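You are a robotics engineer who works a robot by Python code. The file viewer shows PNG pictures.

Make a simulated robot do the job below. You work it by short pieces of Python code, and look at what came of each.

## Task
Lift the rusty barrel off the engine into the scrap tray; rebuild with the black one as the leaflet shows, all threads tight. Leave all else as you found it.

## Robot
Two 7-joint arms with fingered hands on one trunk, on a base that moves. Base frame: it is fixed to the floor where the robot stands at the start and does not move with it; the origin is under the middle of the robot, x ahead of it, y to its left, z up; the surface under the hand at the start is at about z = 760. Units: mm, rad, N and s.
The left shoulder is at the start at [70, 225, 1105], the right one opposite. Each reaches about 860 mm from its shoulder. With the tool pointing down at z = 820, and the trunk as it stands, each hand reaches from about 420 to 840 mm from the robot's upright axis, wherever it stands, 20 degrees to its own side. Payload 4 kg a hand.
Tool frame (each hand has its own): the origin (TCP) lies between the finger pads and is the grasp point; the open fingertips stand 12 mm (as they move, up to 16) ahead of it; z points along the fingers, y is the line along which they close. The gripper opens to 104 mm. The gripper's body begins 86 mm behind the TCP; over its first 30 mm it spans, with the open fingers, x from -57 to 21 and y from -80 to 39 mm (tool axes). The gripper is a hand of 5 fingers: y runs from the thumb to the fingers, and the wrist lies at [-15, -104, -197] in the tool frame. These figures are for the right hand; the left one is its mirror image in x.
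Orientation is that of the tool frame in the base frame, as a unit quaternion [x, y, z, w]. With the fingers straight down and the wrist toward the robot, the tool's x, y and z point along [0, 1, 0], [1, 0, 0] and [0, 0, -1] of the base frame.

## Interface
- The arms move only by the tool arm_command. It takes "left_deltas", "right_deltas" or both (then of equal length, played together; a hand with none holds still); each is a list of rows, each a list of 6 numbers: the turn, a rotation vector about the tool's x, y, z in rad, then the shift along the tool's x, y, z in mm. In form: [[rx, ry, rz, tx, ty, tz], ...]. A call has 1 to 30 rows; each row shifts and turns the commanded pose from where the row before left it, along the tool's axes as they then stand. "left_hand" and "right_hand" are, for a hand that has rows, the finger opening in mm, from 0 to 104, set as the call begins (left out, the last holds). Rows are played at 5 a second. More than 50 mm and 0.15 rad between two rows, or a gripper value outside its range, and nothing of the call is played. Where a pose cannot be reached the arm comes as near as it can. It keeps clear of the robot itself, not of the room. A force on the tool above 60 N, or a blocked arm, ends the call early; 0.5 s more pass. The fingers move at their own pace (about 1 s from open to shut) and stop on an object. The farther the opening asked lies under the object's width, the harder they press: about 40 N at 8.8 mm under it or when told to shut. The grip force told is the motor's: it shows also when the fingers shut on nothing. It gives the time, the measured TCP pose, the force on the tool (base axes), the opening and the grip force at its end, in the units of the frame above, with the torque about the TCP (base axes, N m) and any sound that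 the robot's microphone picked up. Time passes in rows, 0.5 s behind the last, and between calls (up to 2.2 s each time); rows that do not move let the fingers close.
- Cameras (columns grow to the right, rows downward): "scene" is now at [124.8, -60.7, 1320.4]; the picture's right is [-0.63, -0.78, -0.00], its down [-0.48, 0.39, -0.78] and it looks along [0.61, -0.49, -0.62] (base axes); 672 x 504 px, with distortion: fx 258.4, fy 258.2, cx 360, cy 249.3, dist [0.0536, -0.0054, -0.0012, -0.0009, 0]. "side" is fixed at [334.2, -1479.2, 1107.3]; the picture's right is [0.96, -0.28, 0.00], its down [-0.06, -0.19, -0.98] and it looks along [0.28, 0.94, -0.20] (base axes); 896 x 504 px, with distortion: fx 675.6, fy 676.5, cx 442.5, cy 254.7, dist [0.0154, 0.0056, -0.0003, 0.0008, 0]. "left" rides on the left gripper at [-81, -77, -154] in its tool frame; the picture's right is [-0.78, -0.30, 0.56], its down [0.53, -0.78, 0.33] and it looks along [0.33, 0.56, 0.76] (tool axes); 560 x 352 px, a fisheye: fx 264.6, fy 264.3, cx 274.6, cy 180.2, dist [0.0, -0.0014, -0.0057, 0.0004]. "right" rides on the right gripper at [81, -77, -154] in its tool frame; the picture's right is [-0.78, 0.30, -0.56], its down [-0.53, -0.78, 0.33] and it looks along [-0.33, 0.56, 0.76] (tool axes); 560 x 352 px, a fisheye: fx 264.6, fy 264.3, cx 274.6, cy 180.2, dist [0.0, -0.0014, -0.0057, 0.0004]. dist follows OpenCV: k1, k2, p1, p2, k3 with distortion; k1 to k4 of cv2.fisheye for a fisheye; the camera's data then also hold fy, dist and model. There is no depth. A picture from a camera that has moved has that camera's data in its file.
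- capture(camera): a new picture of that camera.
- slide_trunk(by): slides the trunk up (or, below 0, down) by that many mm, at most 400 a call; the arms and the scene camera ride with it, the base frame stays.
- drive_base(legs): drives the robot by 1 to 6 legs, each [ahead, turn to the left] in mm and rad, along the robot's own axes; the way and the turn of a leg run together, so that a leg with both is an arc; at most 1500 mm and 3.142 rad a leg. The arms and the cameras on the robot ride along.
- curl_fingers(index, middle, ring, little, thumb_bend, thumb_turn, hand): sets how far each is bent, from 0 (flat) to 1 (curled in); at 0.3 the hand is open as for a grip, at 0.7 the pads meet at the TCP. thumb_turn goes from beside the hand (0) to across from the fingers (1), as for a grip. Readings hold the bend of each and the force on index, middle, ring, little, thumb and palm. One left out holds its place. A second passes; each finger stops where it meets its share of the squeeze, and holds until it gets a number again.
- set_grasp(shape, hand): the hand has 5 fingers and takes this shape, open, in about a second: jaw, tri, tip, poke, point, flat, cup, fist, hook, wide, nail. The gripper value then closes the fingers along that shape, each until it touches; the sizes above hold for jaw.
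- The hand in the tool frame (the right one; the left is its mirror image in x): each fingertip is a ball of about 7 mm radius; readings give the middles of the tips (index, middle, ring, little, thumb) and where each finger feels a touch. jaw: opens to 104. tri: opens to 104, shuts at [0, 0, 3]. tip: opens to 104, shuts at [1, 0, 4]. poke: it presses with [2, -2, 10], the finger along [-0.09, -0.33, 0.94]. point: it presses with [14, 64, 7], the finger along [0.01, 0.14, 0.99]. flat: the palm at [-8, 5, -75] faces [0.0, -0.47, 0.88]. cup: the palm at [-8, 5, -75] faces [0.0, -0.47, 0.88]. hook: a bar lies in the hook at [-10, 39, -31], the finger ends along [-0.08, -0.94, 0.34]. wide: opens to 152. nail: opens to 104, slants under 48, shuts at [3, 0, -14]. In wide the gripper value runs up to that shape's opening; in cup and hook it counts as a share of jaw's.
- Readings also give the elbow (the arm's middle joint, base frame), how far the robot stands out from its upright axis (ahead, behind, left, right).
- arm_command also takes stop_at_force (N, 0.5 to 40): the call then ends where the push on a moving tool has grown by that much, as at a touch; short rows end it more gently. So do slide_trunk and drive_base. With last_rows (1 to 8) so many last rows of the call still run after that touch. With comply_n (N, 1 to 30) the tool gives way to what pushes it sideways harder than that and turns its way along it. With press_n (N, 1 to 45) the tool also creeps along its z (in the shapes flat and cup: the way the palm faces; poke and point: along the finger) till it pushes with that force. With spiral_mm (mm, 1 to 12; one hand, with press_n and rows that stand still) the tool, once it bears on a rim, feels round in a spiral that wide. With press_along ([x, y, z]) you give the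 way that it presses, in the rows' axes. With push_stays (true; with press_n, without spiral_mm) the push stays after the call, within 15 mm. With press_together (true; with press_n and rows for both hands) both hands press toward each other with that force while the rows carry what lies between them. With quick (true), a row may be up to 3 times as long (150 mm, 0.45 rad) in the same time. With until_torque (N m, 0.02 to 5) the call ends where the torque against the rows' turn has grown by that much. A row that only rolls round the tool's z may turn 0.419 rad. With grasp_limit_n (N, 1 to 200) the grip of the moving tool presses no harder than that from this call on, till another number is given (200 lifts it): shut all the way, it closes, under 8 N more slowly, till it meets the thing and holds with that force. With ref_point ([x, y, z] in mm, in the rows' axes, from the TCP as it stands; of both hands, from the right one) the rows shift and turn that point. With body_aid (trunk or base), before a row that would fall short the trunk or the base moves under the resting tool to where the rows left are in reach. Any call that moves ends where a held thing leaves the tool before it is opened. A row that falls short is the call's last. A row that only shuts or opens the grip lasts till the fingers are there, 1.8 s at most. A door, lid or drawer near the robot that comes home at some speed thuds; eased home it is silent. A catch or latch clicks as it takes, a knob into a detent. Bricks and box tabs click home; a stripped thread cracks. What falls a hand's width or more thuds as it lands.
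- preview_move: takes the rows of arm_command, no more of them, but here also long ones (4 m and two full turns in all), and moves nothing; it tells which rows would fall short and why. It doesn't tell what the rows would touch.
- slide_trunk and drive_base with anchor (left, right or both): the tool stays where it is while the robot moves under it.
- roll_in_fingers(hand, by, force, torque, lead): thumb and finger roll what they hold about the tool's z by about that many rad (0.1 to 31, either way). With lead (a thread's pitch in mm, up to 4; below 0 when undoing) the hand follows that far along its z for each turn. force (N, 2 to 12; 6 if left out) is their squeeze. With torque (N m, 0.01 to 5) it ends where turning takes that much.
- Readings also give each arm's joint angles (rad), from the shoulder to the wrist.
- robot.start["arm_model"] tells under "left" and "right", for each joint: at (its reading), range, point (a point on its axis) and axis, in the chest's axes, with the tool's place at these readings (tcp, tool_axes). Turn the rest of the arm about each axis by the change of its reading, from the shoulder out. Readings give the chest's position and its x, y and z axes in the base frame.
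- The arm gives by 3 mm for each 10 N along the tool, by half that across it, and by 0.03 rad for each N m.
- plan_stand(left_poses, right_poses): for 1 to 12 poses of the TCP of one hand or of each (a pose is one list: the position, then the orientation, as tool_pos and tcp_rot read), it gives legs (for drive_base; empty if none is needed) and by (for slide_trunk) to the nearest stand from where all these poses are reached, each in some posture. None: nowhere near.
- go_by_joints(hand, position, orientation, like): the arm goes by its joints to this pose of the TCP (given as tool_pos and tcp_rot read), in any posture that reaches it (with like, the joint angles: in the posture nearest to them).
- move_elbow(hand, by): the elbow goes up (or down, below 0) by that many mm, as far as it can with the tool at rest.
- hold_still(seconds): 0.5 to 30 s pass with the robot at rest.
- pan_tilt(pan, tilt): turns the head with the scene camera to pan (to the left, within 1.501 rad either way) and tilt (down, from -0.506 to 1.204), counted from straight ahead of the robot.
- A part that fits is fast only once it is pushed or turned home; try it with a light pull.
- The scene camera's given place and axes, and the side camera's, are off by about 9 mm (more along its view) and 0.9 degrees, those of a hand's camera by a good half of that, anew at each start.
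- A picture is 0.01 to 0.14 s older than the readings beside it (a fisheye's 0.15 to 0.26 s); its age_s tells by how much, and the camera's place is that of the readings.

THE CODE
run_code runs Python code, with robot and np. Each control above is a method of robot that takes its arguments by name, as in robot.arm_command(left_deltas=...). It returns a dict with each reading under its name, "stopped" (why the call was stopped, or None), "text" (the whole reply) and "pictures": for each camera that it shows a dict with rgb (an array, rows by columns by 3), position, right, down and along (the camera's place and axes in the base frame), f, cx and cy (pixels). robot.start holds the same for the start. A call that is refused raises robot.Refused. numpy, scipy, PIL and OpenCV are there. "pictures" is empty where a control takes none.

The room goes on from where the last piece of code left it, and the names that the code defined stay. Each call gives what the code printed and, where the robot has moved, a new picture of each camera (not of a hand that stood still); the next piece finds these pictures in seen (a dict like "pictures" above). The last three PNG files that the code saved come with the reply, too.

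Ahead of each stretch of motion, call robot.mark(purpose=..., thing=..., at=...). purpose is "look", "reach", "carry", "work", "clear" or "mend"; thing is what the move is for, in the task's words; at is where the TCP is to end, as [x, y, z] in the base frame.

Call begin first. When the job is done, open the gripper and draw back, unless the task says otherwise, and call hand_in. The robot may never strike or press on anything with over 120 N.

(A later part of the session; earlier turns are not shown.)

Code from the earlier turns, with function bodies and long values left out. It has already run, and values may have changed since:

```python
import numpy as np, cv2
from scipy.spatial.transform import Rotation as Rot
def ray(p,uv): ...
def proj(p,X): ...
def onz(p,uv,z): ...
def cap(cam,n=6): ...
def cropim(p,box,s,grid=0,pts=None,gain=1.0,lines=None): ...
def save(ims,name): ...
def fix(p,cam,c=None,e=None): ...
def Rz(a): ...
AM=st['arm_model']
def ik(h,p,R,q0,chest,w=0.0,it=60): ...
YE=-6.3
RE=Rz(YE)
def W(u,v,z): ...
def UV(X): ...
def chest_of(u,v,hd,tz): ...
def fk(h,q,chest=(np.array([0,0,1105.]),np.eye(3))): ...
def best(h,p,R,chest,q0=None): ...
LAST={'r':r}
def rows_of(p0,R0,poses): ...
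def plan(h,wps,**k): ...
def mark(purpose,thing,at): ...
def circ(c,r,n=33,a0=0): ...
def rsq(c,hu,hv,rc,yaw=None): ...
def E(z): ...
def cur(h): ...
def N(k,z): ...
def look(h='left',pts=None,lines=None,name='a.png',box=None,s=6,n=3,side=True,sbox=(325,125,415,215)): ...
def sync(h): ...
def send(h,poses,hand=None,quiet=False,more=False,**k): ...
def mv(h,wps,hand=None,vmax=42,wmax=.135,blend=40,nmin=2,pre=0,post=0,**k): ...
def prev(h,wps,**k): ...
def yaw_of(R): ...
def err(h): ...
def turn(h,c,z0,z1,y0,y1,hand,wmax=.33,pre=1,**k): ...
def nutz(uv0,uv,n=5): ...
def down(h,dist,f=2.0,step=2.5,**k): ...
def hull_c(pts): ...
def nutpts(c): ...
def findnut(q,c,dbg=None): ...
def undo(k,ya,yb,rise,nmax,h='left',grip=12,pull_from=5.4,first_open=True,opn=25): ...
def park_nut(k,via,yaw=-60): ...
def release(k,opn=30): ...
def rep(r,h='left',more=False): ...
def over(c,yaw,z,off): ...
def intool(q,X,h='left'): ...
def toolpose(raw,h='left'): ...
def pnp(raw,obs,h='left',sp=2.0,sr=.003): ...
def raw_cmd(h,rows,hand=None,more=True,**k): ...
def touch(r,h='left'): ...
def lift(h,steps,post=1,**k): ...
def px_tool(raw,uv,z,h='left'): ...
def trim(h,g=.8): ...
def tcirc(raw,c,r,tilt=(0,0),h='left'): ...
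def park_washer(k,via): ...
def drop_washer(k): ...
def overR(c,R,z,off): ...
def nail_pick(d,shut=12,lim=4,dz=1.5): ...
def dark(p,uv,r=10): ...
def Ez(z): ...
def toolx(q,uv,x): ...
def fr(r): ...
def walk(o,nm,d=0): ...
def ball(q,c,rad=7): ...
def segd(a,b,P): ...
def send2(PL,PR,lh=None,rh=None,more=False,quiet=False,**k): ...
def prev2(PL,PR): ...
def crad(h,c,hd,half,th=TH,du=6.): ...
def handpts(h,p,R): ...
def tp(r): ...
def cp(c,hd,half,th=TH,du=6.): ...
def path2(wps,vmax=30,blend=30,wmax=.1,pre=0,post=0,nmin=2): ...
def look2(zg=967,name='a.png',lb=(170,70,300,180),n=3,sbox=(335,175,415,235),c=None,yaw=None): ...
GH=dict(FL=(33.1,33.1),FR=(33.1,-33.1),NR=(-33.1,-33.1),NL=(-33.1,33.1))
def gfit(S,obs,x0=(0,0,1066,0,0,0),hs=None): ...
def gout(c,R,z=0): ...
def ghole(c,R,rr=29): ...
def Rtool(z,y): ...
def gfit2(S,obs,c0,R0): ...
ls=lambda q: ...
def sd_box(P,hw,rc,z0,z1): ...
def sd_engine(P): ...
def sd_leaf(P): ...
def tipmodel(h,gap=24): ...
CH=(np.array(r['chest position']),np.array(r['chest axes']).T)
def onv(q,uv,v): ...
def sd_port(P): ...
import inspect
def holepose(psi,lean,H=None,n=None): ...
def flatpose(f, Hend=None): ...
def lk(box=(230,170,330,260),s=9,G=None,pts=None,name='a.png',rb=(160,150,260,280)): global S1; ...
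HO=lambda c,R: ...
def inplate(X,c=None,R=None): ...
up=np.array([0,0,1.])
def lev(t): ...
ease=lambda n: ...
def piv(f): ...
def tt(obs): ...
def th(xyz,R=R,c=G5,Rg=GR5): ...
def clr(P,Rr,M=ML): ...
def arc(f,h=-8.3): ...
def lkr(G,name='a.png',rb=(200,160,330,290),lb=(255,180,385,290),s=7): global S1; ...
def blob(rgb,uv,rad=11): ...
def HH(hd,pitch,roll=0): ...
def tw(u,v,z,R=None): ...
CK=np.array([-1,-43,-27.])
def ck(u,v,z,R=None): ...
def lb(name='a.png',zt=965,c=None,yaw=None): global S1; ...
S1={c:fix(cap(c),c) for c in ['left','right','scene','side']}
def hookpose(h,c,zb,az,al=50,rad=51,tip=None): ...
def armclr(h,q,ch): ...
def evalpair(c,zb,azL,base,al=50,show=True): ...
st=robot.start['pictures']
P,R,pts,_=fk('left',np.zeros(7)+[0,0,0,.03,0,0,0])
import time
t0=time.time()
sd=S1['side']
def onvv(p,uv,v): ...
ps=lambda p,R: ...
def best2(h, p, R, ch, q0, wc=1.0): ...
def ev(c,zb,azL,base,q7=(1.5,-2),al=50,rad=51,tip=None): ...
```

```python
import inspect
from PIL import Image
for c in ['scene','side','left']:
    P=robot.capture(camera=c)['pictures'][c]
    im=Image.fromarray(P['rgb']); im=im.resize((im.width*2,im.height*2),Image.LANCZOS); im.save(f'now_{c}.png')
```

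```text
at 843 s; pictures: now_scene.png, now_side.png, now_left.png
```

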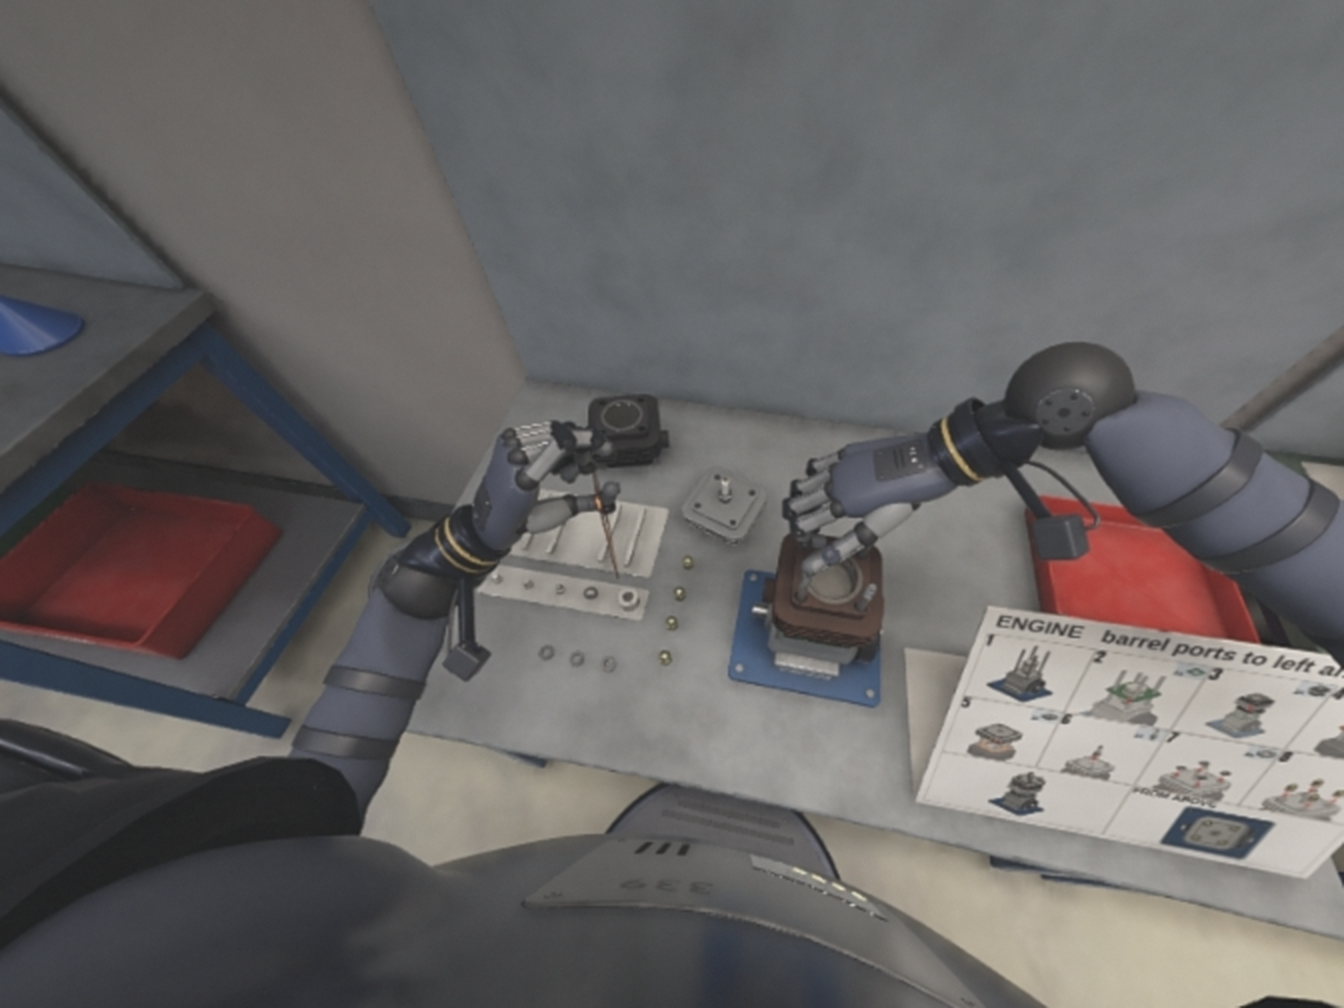

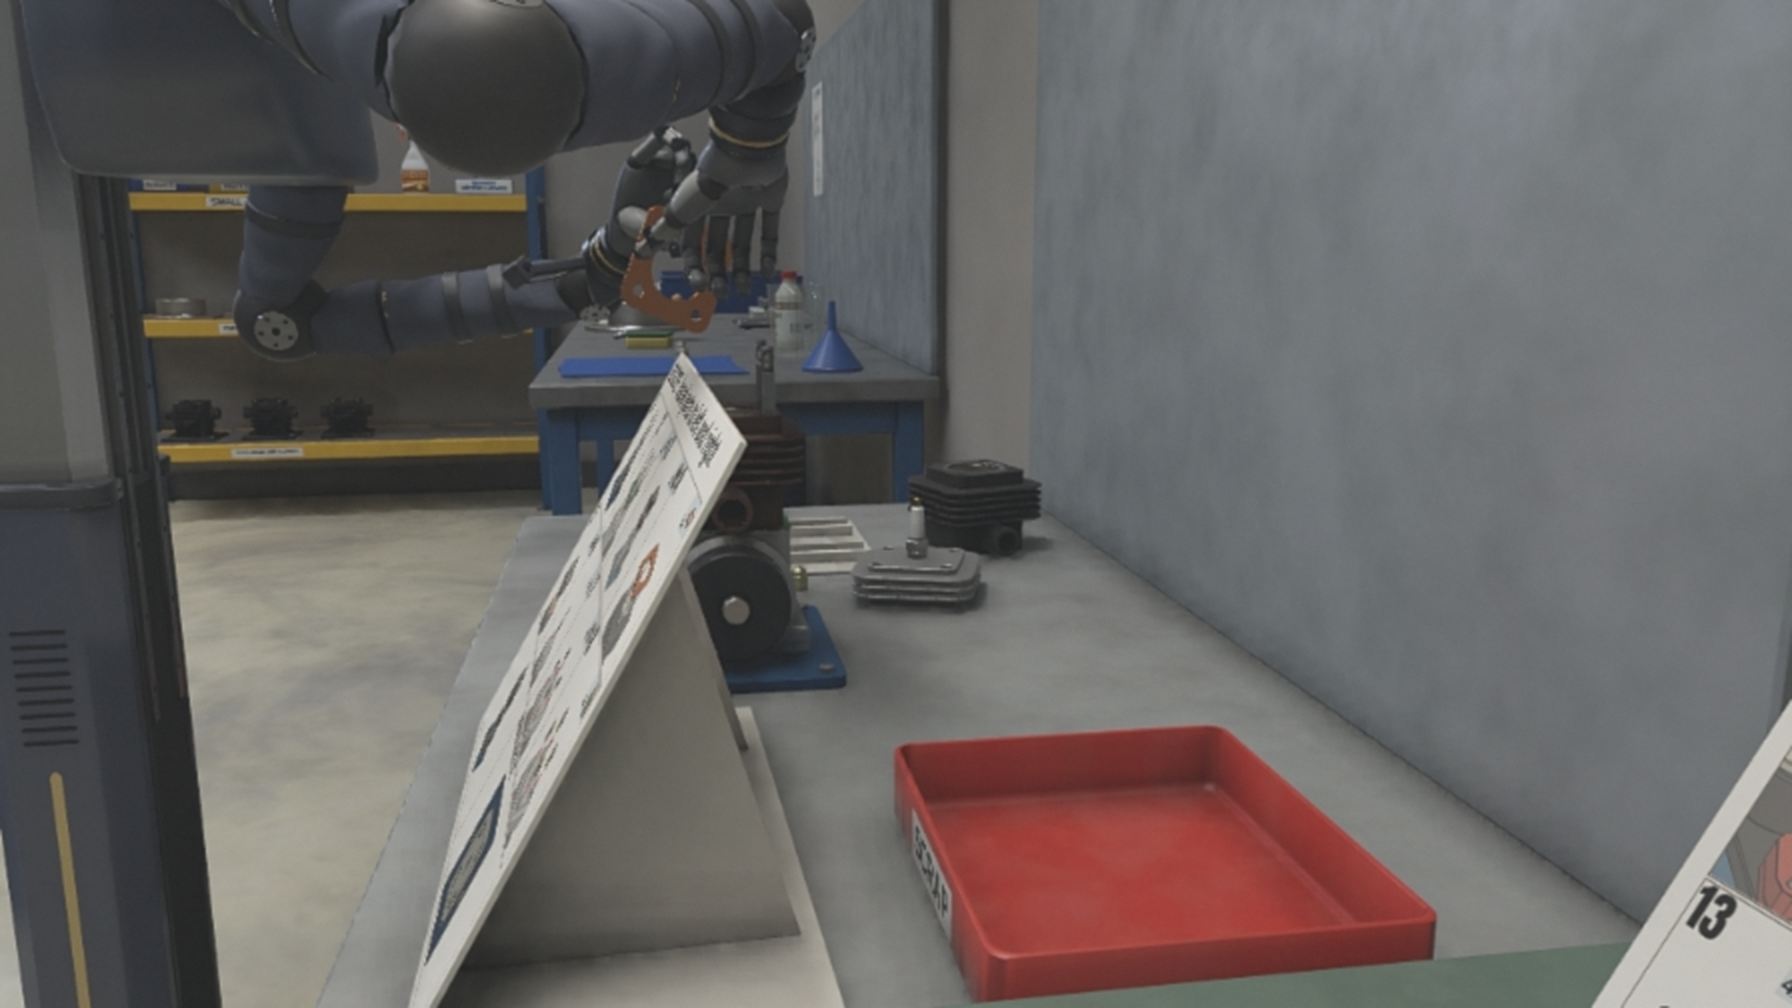

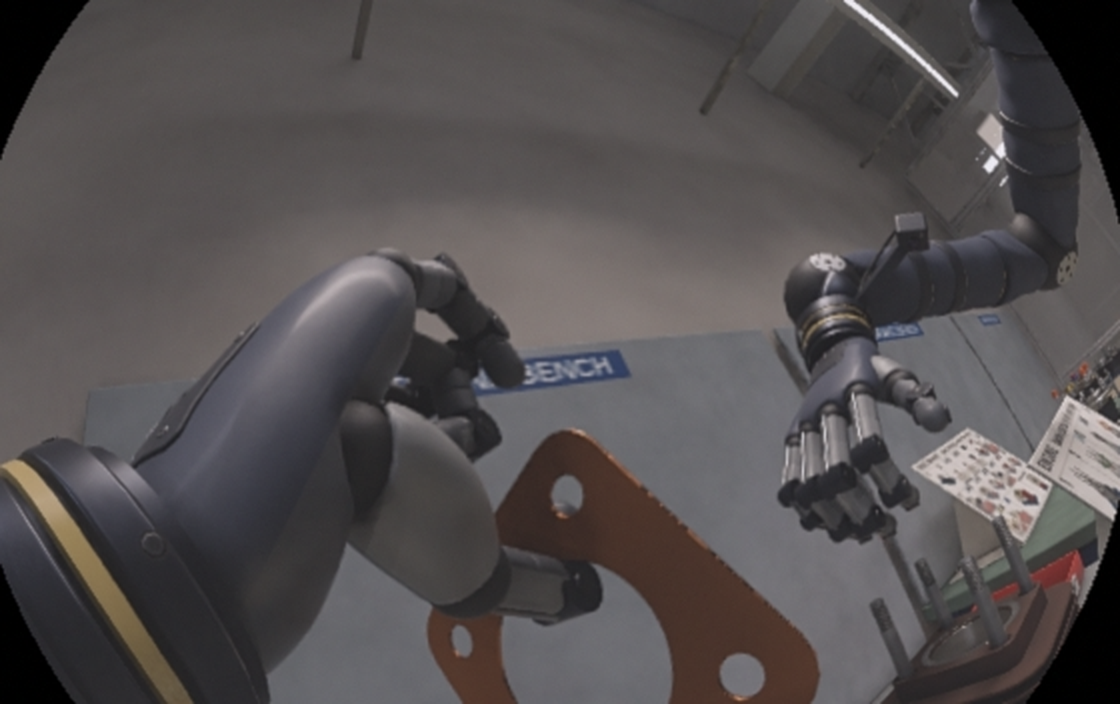

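```python
r=LAST['r']; print(r['left_fingertips'], r['left_finger_gap'])
print(AM['left']['range'])
BC=np.array([296.,352.]); BY=16.; BT=848.
def bd(s,t=0,hd=None):
    a=np.radians(BY if hd is None else hd); return BC+s*np.array([np.cos(a),np.sin(a)])+t*np.array([-np.sin(a),np.cos(a)])
for tz in (220,100):
  ch=chest_of(-408.8,75.8,-.7,tz)
  for hd in (16,-14,-44,-74):
    for s,z,pt in ((36,BT+95,20),(-20,BT+45,38),(-80,BT+15,40)):
        p,R=ck(*bd(s,0,hd),z,HH(hd,pt)); m,q,pts=best('left',p,R,ch,r['left_joint angles'])
        print(tz,hd,s,pt,'%.2f'%m,np.round(q,2), None if pts is None else np.round(UV(pts[3])))
```

```text
[[-0.9, 28.7, -14.0], [8.8, -4.2, -47.0], [25.1, -6.7, -56.0], [35.7, -7.9, -62.4], [-0.7, -29.7, -15.7]] 45.2
[[-1.15192, 2.96706], [-0.40143, 2.56563], [-2.56563, 2.56563], [0.03491, 2.51327], [-2.86234, 2.86234], [-2.00713, 2.00713], [-3.00197, 3.00197]]
220 16 36 20 0.05 [ 0.93 -0.25  1.64  0.64  1.57 -0.94 -2.95] [ -78.  233. 1130.]
220 16 -20 38 0.13 [ 0.49 -0.27  0.64  1.    2.35 -0.26 -2.87] [-173.  222. 1048.]
220 16 -80 40 0.10 [ 0.29 -0.3   0.53  1.16  2.47 -0.22 -2.9 ] [-229.  210. 1026.]
220 -14 36 20 0.40 [ 0.71  0.11  0.32  0.43  2.37 -0.86 -2.55] [-108.  339. 1089.]
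220 -14 -20 38 0.61 [ 0.44  0.21  0.02  0.87  2.25 -0.44 -2.11] [-179.  368. 1042.]
220 -14 -80 40 0.64 [ 0.26  0.24  0.05  1.04  2.22 -0.44 -2.06] [-234.  378. 1020.]
220 -44 36 20 -1.00 [ 0.9   0.21  0.61  0.12  1.69 -1.33 -2.24] None
220 -44 -20 38 -1.00 [ 0.9   0.25  0.26  0.06  1.77 -1.13 -2.22] None
220 -44 -80 40 -1.00 [ 0.79  0.36  0.26  0.13  1.8  -1.26 -2.17] None
220 -74 36 20 -1.00 [ 0.95  0.23  0.87  0.12  1.19 -1.76 -2.01] None
220 -74 -20 38 -1.00 [ 1.06  0.44 -2.    0.12  3.74 -1.58 -2.17] None
220 -74 -80 40 -1.00 [ 0.92  0.43 -0.2   0.13  2.   -1.71 -2.08] None
100 16 36 20 0.16 [ 0.59 -0.24  0.53  1.18  2.38 -0.26 -2.84] [-142.  228.  947.]
100 16 -20 38 0.63 [ 0.38  0.23 -0.22  1.42  2.23  0.51 -1.97] [-197.  369.  913.]
100 16 -80 40 0.65 [ 0.22  0.25 -0.27  1.59  2.21  0.59 -1.94] [-248.  377.  896.]
100 -14 36 20 0.59 [ 0.55  0.19  0.06  1.08  2.27 -0.43 -2.07] [-149.  361.  940.]
100 -14 -20 38 1.13 [ 0.6   0.73 -0.78  1.32  1.73  0.17 -0.8 ] [-178.  508. 1003.]
100 -14 -80 40 1.03 [ 0.31  0.72 -0.49  1.48  1.83  0.08 -1.05] [-240.  509.  968.]
100 -44 36 20 0.59 [ 0.8   0.32 -0.07  0.63  2.27 -1.05 -1.9 ] [ -95.  398. 1001.]
100 -44 -20 38 0.82 [ 0.67  0.45 -0.17  0.85  2.04 -0.93 -1.62] [-134.  439.  983.]
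100 -44 -80 40 0.89 [ 0.53  0.48 -0.03  0.92  1.98 -1.02 -1.61] [-169.  451.  963.]
100 -74 36 20 -1.00 [ 1.11  0.31 -0.18  0.12  2.18 -1.67 -1.88] None
100 -74 -20 38 -1.00 [ 1.11  0.39 -0.34  0.12  2.04 -1.63 -1.89] None
100 -74 -80 40 -1.00 [ 1.08  0.47 -0.36  0.12  2.06 -1.71 -1.93] None
at 843 s; pictures: none, as the robot has not moved
```

```python
print(GH)
S1={c:fix(cap(c,2),c) for c in ['left','right','side','scene']}
p,R=cur('left'); crook=p+R@CK; print(UV(crook))
save([cropim(S1['left'],(200,200,420,352),4,20,None,1.4),cropim(S1['side'],(295,90,375,180),7,10,None,1.3)],'a.png')
save([cropim(S1['scene'],(280,180,350,250),12,10,proj(S1['scene'],rsq(W(296,352,848),43,43,10,YE+16))[::8],1.6),cropim(S1['side'],(445,220,530,285),10,10,proj(S1['side'],rsq(W(296,352,848),43,43,10,YE+16))[::8],1.6)],'b.png')
Image.fromarray(S1['right']['rgb']).resize((1120,704)).save('c.png')
```

```text
{'FL': (33.1, 33.1), 'FR': (33.1, -33.1), 'NR': (-33.1, -33.1), 'NL': (-33.1, 33.1)}
[ -31.41  239.73 1098.83]
at 843 s; pictures: a.png, b.png, c.png
```

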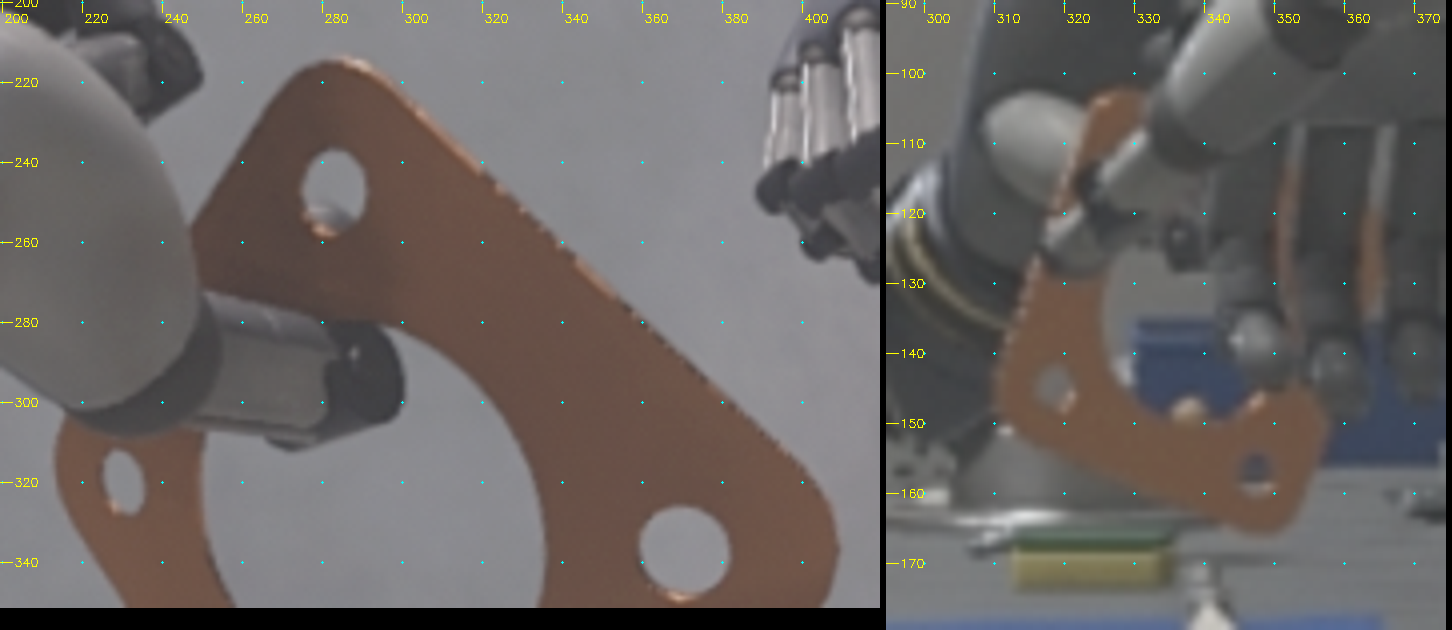

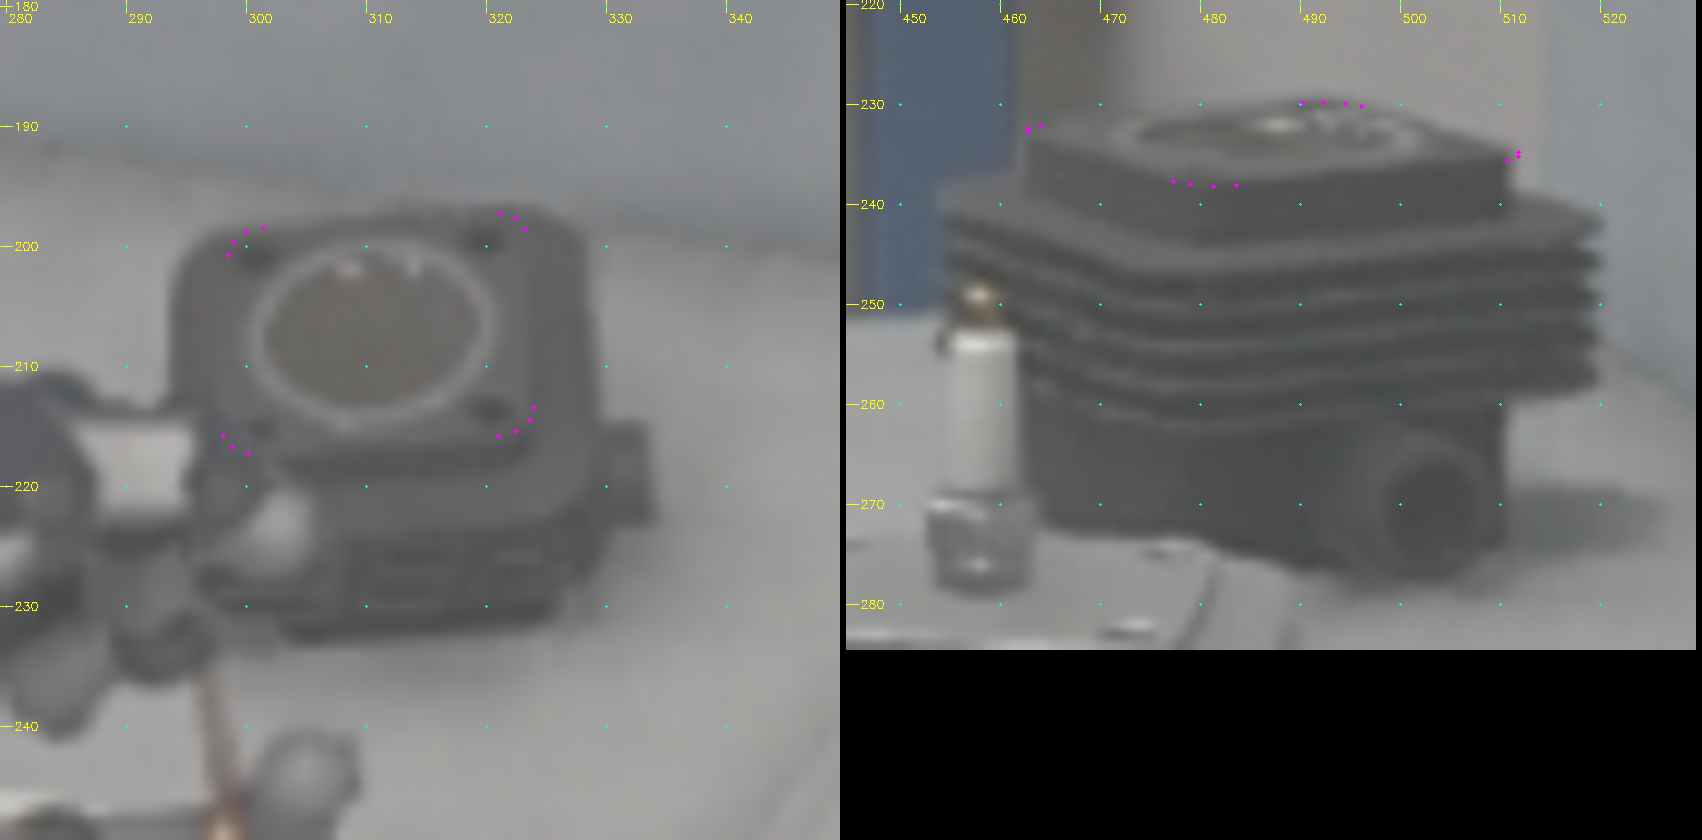

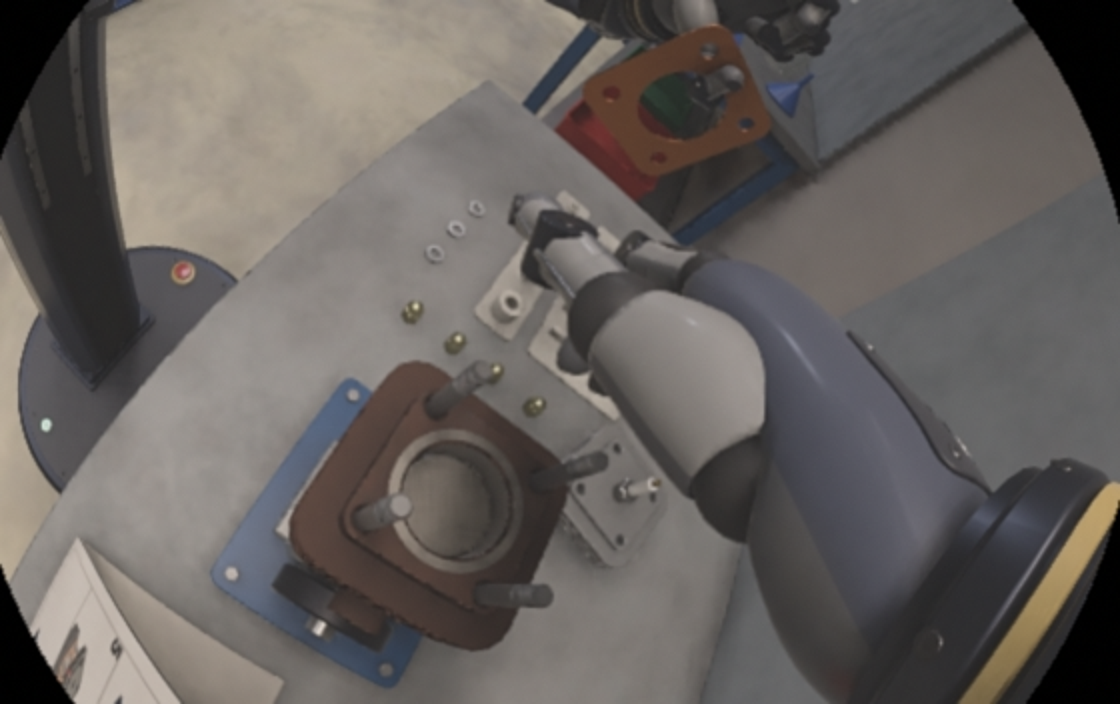

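```python
Rg0=HH(-55,0)   # x: left, y: up, z: away from hand
obs=[('left','NL',(283,247.5)),('left','NR',(370.5,338)),('left','FL',(230.5,320)),('right','NL',(354.5,25.5)),('right','FL',(373.5,62)),('right','NR',(305.5,46.5)),('right','FR',(329,79))]
Gc,GR=gfit2(S1,obs,crook-np.array([0,0,22]),Rg0)
def spin(GR):
    x=GR[:,0]; n=RE.T@GR[:,2]; print('spin (x axis elevation)',np.degrees(np.arctan2(GR[2,0],GR[2,1])),'facing',np.degrees(np.arctan2(n[1],n[0])),'lean',np.degrees(np.arcsin(n[2])))
spin(GR); print('centre in tool',R.T@(Gc-p), 'top of bore in tool',R.T@(Gc+29*(up-GR[:,2]*GR[2,2])/np.linalg.norm(up-GR[:,2]*GR[2,2])-p))
```

```text
c [ -29.49  242.96 1070.34] normal [ 0.44 -0.9  -0.03] tilt 88.2591386420355 rms 1.1147718473614623
   FL [  25.11  268.57 1094.78]
   FR [  -8.28  255.27 1010.07]
   NR [ -84.08  217.36 1045.91]
   NL [ -50.69  230.66 1130.61]
spin (x axis elevation) -22.928887296748634 facing -64.16945779615307 lean -1.740861357964511
centre in tool [  2.51 -71.52 -26.53] top of bore in tool [  2.29 -42.54 -27.72]
at 843 s; pictures: none, as the robot has not moved
```

```python
sync('left')
R1=HH(4,22); tgt=ck(*bd(33,11),BT+90+20,R1)
mid=ck(170,320,1050,HH(-22,14))
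prev('left',[mid,tgt],vmax=18,wmax=.06,blend=100)
for hd in (4,8):
  q=LAST['r']['left_joint angles']
  for s,t,z,pt in ((33,11,BT+110,22),(15,-23,BT+74,26),(-30,-23,BT+45,36),(-80,-23,BT+15,38)):
    p_,R_=ck(*bd(s,t),z,HH(hd,pt)); m,q,pts=best('left',p_,R_,CH,q); print(hd,'%.2f'%m,np.round(q,2))
```

```text
27 every row is in reach
4 0.34 [ 0.6  -0.06  0.57  0.78  2.29 -0.59 -2.66]
4 0.26 [ 0.61 -0.14  0.64  0.73  2.24 -0.6  -2.74]
4 0.32 [ 0.39 -0.08  0.29  0.99  2.48 -0.26 -2.68]
4 0.29 [ 0.24 -0.11  0.26  1.11  2.52 -0.25 -2.71]
8 0.27 [ 0.63 -0.13  0.7   0.79  2.23 -0.6  -2.73]
8 0.20 [ 0.64 -0.21  0.81  0.74  2.15 -0.62 -2.81]
8 0.24 [ 0.41 -0.16  0.42  1.    2.44 -0.27 -2.77]
8 0.21 [ 0.26 -0.19  0.37  1.11  2.5  -0.26 -2.8 ]
at 843 s; pictures: scene, side
```

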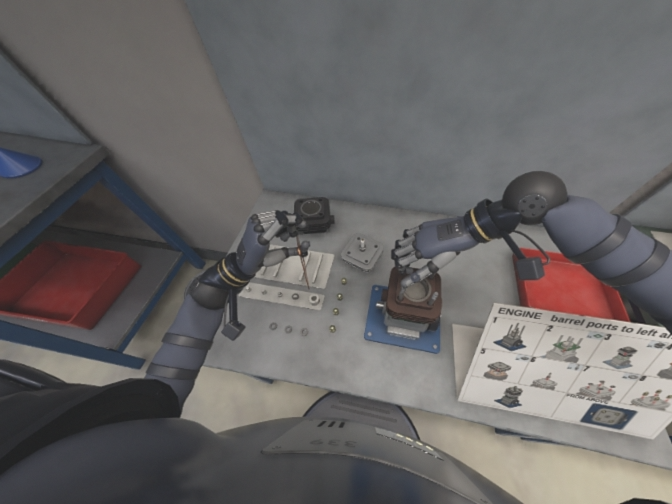

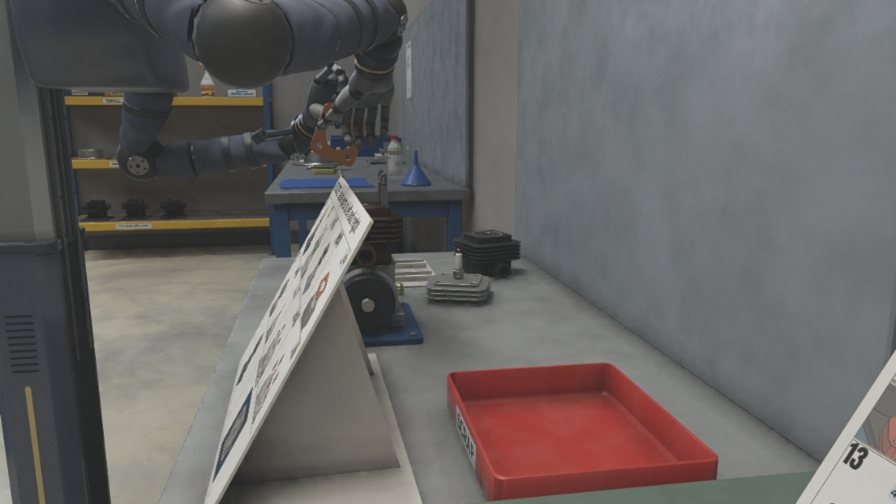

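```python
mark('carry','copper head gasket',tgt[0])
r=mv('left',[mid,tgt],vmax=18,wmax=.06,blend=100,post=2,more=True)
S1={c:fix(cap(c,2),c) for c in ['left','side','scene']}
def bmodel(c=None,yaw=None,zt=None):
    c=BC if c is None else c; yaw=BY if yaw is None else yaw; zt=BT if zt is None else zt
    C=W(c[0],c[1],zt); Ry_=Rz(YE+yaw)
    return [rsq(C,43,43,10,YE+yaw),rsq(C-13*up,60,60,20,YE+yaw)]+[circ(C+Ry_@np.r_[GH[k],0],6,13) for k in GH]
save([cropim(S1['left'],(160,150,460,352),4,20,None,1.4,[proj(S1['left'],l) for l in bmodel()]),cropim(S1['side'],(440,160,540,285),6,10,None,1.3)],'a.png')
```

```text
t 848.6 left uvz [364.81 374.59 989.8 ] rpy [-15.71 -67.25  14.53] F [-0.45 -0.45 -0.3 ] M [-0.01 -0.03 -0.02] gap 45.5 grip 0.0 stop: None
    ff [0.0, 0.0, 0.0, 0.1, 1.1, 0.0] tips [-0.9, 28.7, -14.0] [-0.7, -29.7, -15.7] q [0.572, -0.024, 0.442, 0.803, 2.463, -0.55, -2.717] elbow [-141.93  295.1  1057.9 ] chest z 1326.3 ['f: [5.585, -0.524]']
at 850 s; pictures: scene, left, side, a.png
```

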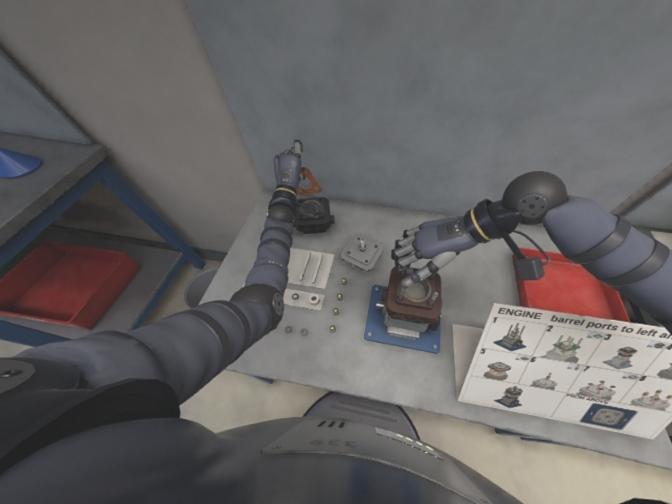

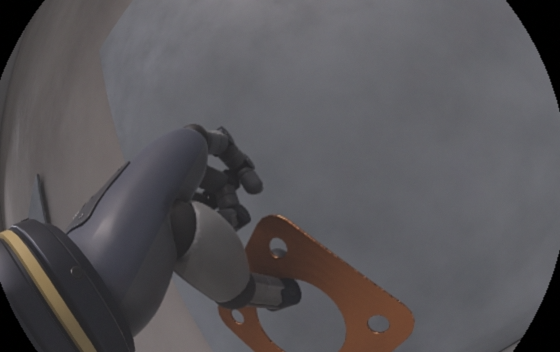

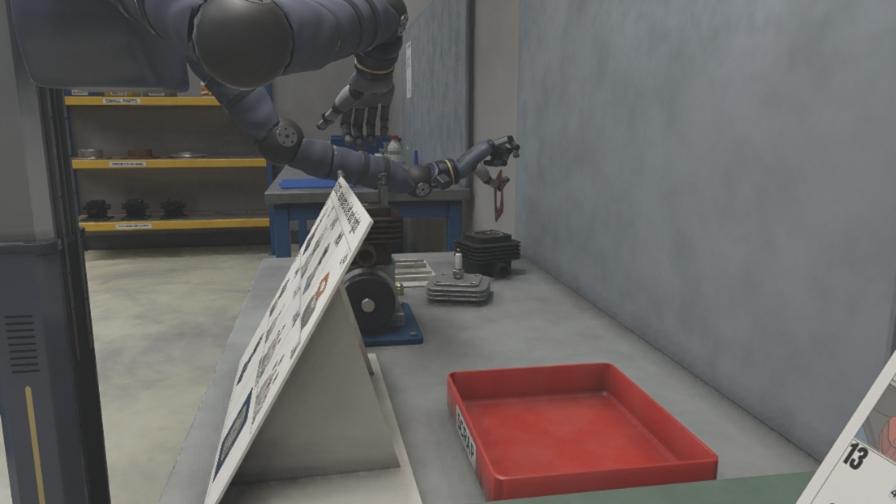

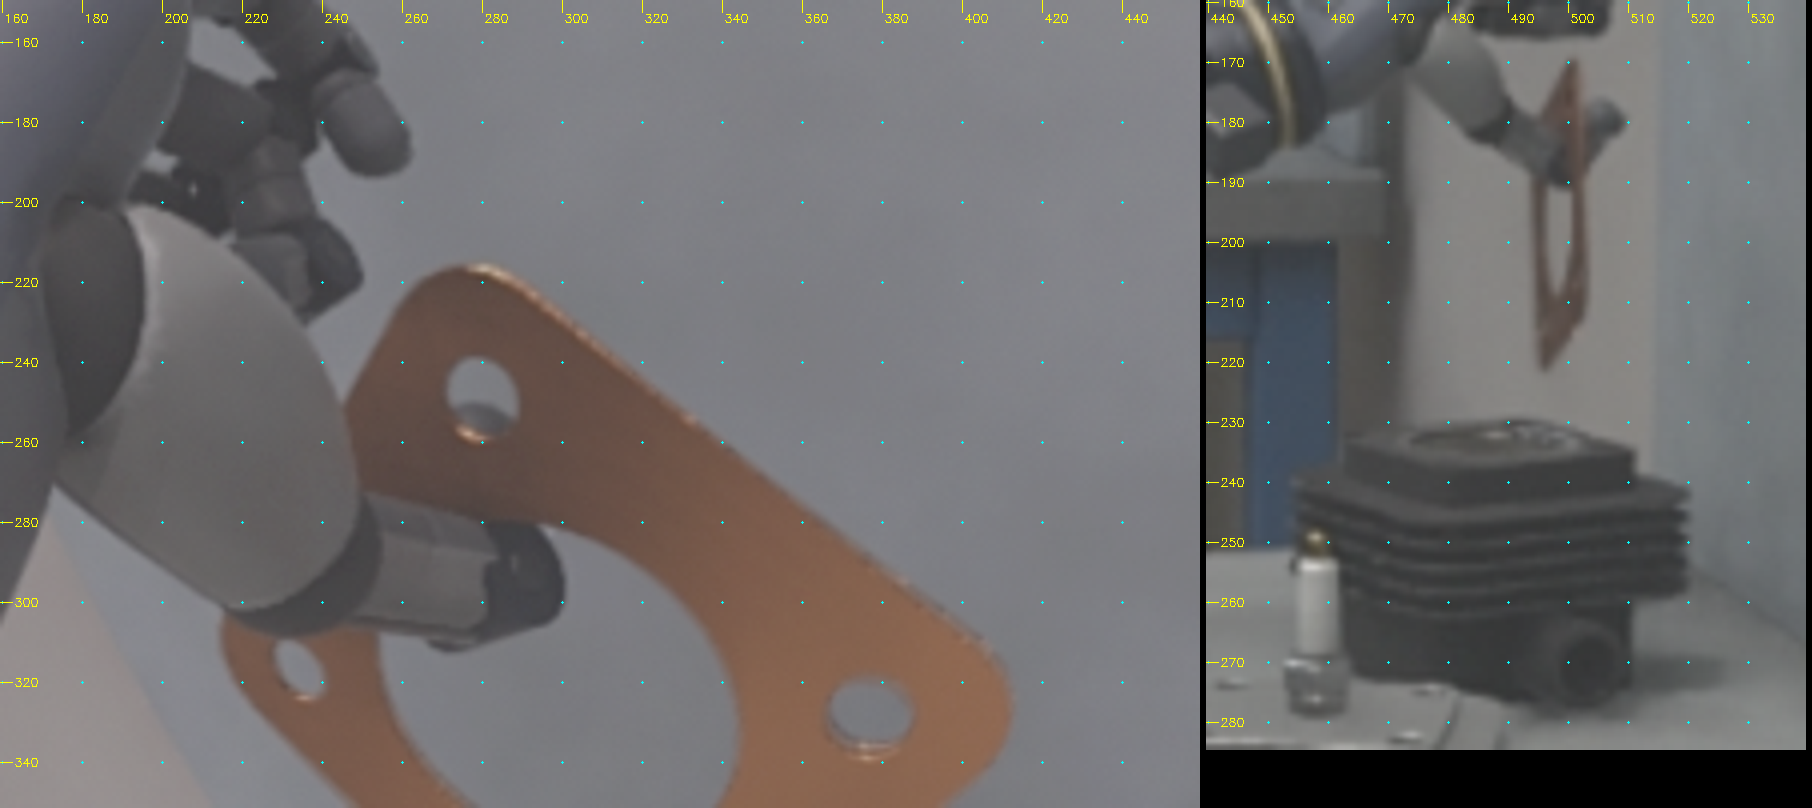

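```python
p,R=cur('left'); crook=p+R@CK; print(UV(crook))
S1={c:fix(cap(c,3),c) for c in ['left','side','scene','right']}
Gc,GR=gfit2(S1,[('left','NL',(280,248.7)),('left','NR',(377,329)),('left','FL',(234.5,316.5))],crook-np.array([0,0,29]),HH(0,0)@Rz(-23)); spin(GR)
Gd=lambda q:[proj(q,gout(Gc,GR)),proj(q,ghole(Gc,GR))]
save([cropim(S1['scene'],(280,150,350,240),10,10,None,1.6,Gd(S1['scene'])+[proj(S1['scene'],bmodel()[0])]),cropim(S1['side'],(450,160,530,260),9,10,None,1.4,Gd(S1['side'])+[proj(S1['side'],bmodel()[0])])],'a.png')
def st(X,c=None,yaw=None):
    c=BC if c is None else c; a=np.radians(BY if yaw is None else yaw); x=UV(X); d=x[:2]-c; return np.round([d@[np.cos(a),np.sin(a)],d@[-np.sin(a),np.cos(a)],x[2]-BT],1)
o=gout(Gc,GR); print('lowest',st(o[o[:,2].argmin()]),'crook',st(crook))
```

```text
[323.91 371.07 959.85]
c [324.43 374.41 930.05] normal [ 0.99 -0.1  -0.03] tilt 88.38915061648973 rms 2.010823388403314e-12
   FL [330.93 434.84 953.26]
   FR [324.96 397.69 869.29]
   NR [317.93 313.97 906.84]
   NL [323.89 351.13 990.81]
spin (x axis elevation) -24.090150404654743 facing -5.525376902809949 lean -1.6108493835102755
lowest [39.2 32.8 20.7] crook [ 32.1  10.6 111.8]
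at 851 s; pictures: a.png
```

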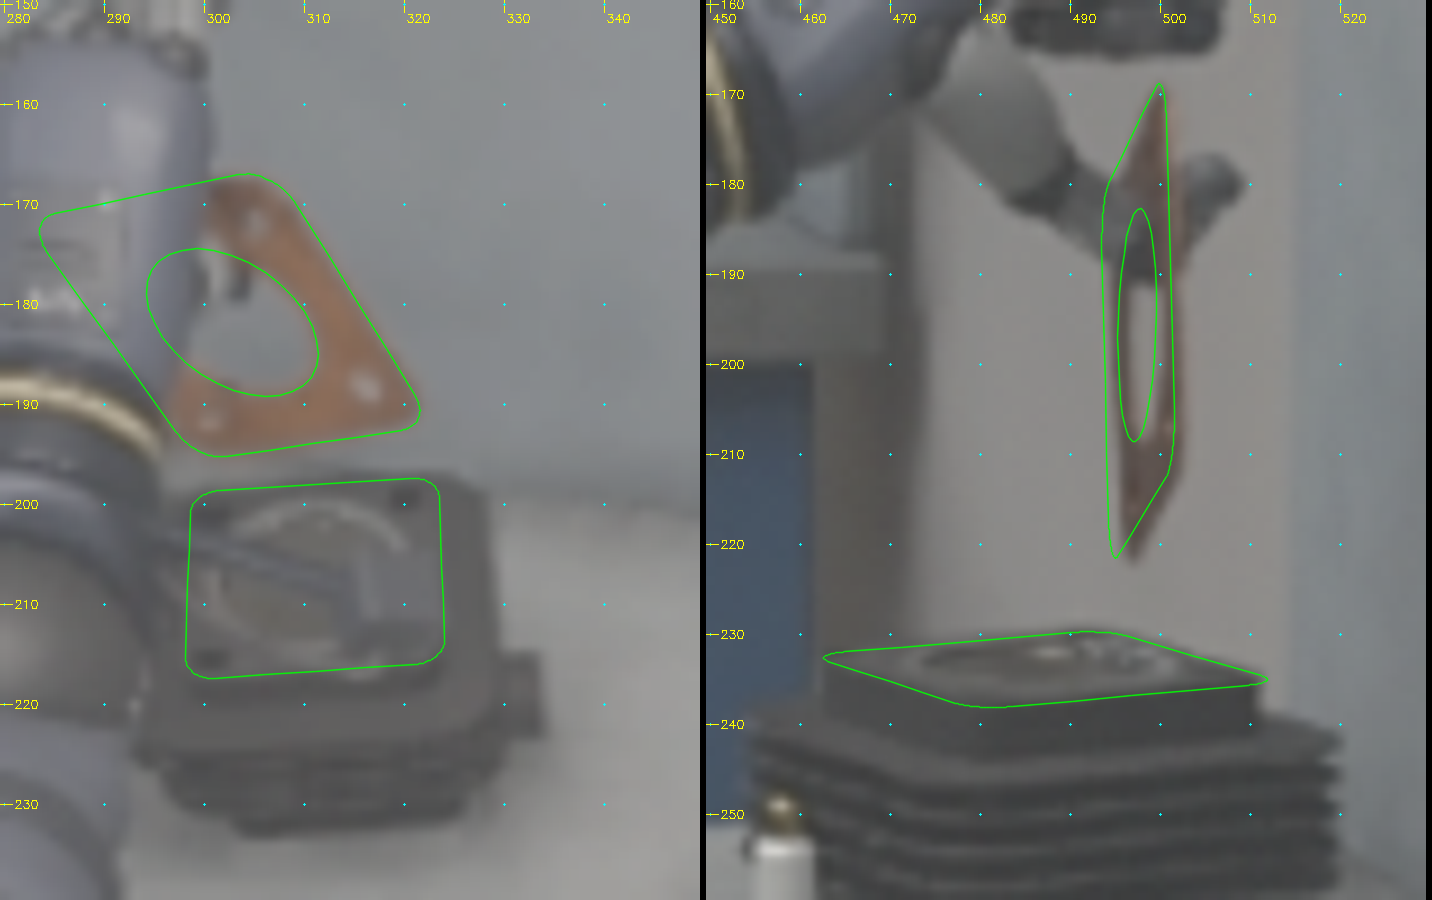

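```python
wp=[ck(*bd(19,6.6),BT+99,HH(4,22)),ck(*bd(19,6),BT+89,HH(4,22)),ck(*bd(14,-12),BT+81,HH(6,23)),ck(*bd(5,-22),BT+72,HH(7,25)),ck(*bd(-14,-24),BT+63,HH(8,28))]
mark('carry','copper head gasket',wp[-1][0])
r=mv('left',wp,vmax=5,wmax=.03,blend=5,post=2,more=True)
def lkb(G=None,name='a.png',lbox=(200,200,460,352),ls=4,mod=True,pts=None):
    global S1
    S1={c:fix(cap(c,3),c) for c in ['left','side','scene']}
    L=lambda q,n:([] if G is None else [proj(q,gout(*G)),proj(q,ghole(*G))])+([proj(q,l) for l in bmodel()[:n]] if mod else [])
    P=lambda q:None if pts is None else proj(q,pts)
    save([cropim(S1['scene'],(280,170,350,245),9,10,P(S1['scene']),1.6,L(S1['scene'],0)),cropim(S1['side'],(440,180,530,265),8,10,P(S1['side']),1.4,L(S1['side'],0))],'b.png')
    save([cropim(S1['left'],lbox,ls,20,P(S1['left']),1.6,L(S1['left'],6))],name)
lkb()
```

```text
t 855.6 left uvz [333.37 333.09 937.7 ] rpy [-11.94 -61.42  15.39] F [ 0.04 -0.4  -0.4 ] M [-0.04 -0.02  0.03] gap 44.4 grip 0.1 stop: None
    ff [0.0, 0.0, 0.0, 0.0, 0.2, 0.0] tips [-0.9, 28.7, -14.0] [-0.7, -29.7, -15.7] q [0.438, -0.112, 0.347, 0.916, 2.763, -0.424, -3.012] elbow [-181.44  264.78 1033.5 ] chest z 1326.1 ['f: [5.411, -0.175]']
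at 856 s; pictures: scene, left, side, b.png, a.png
```

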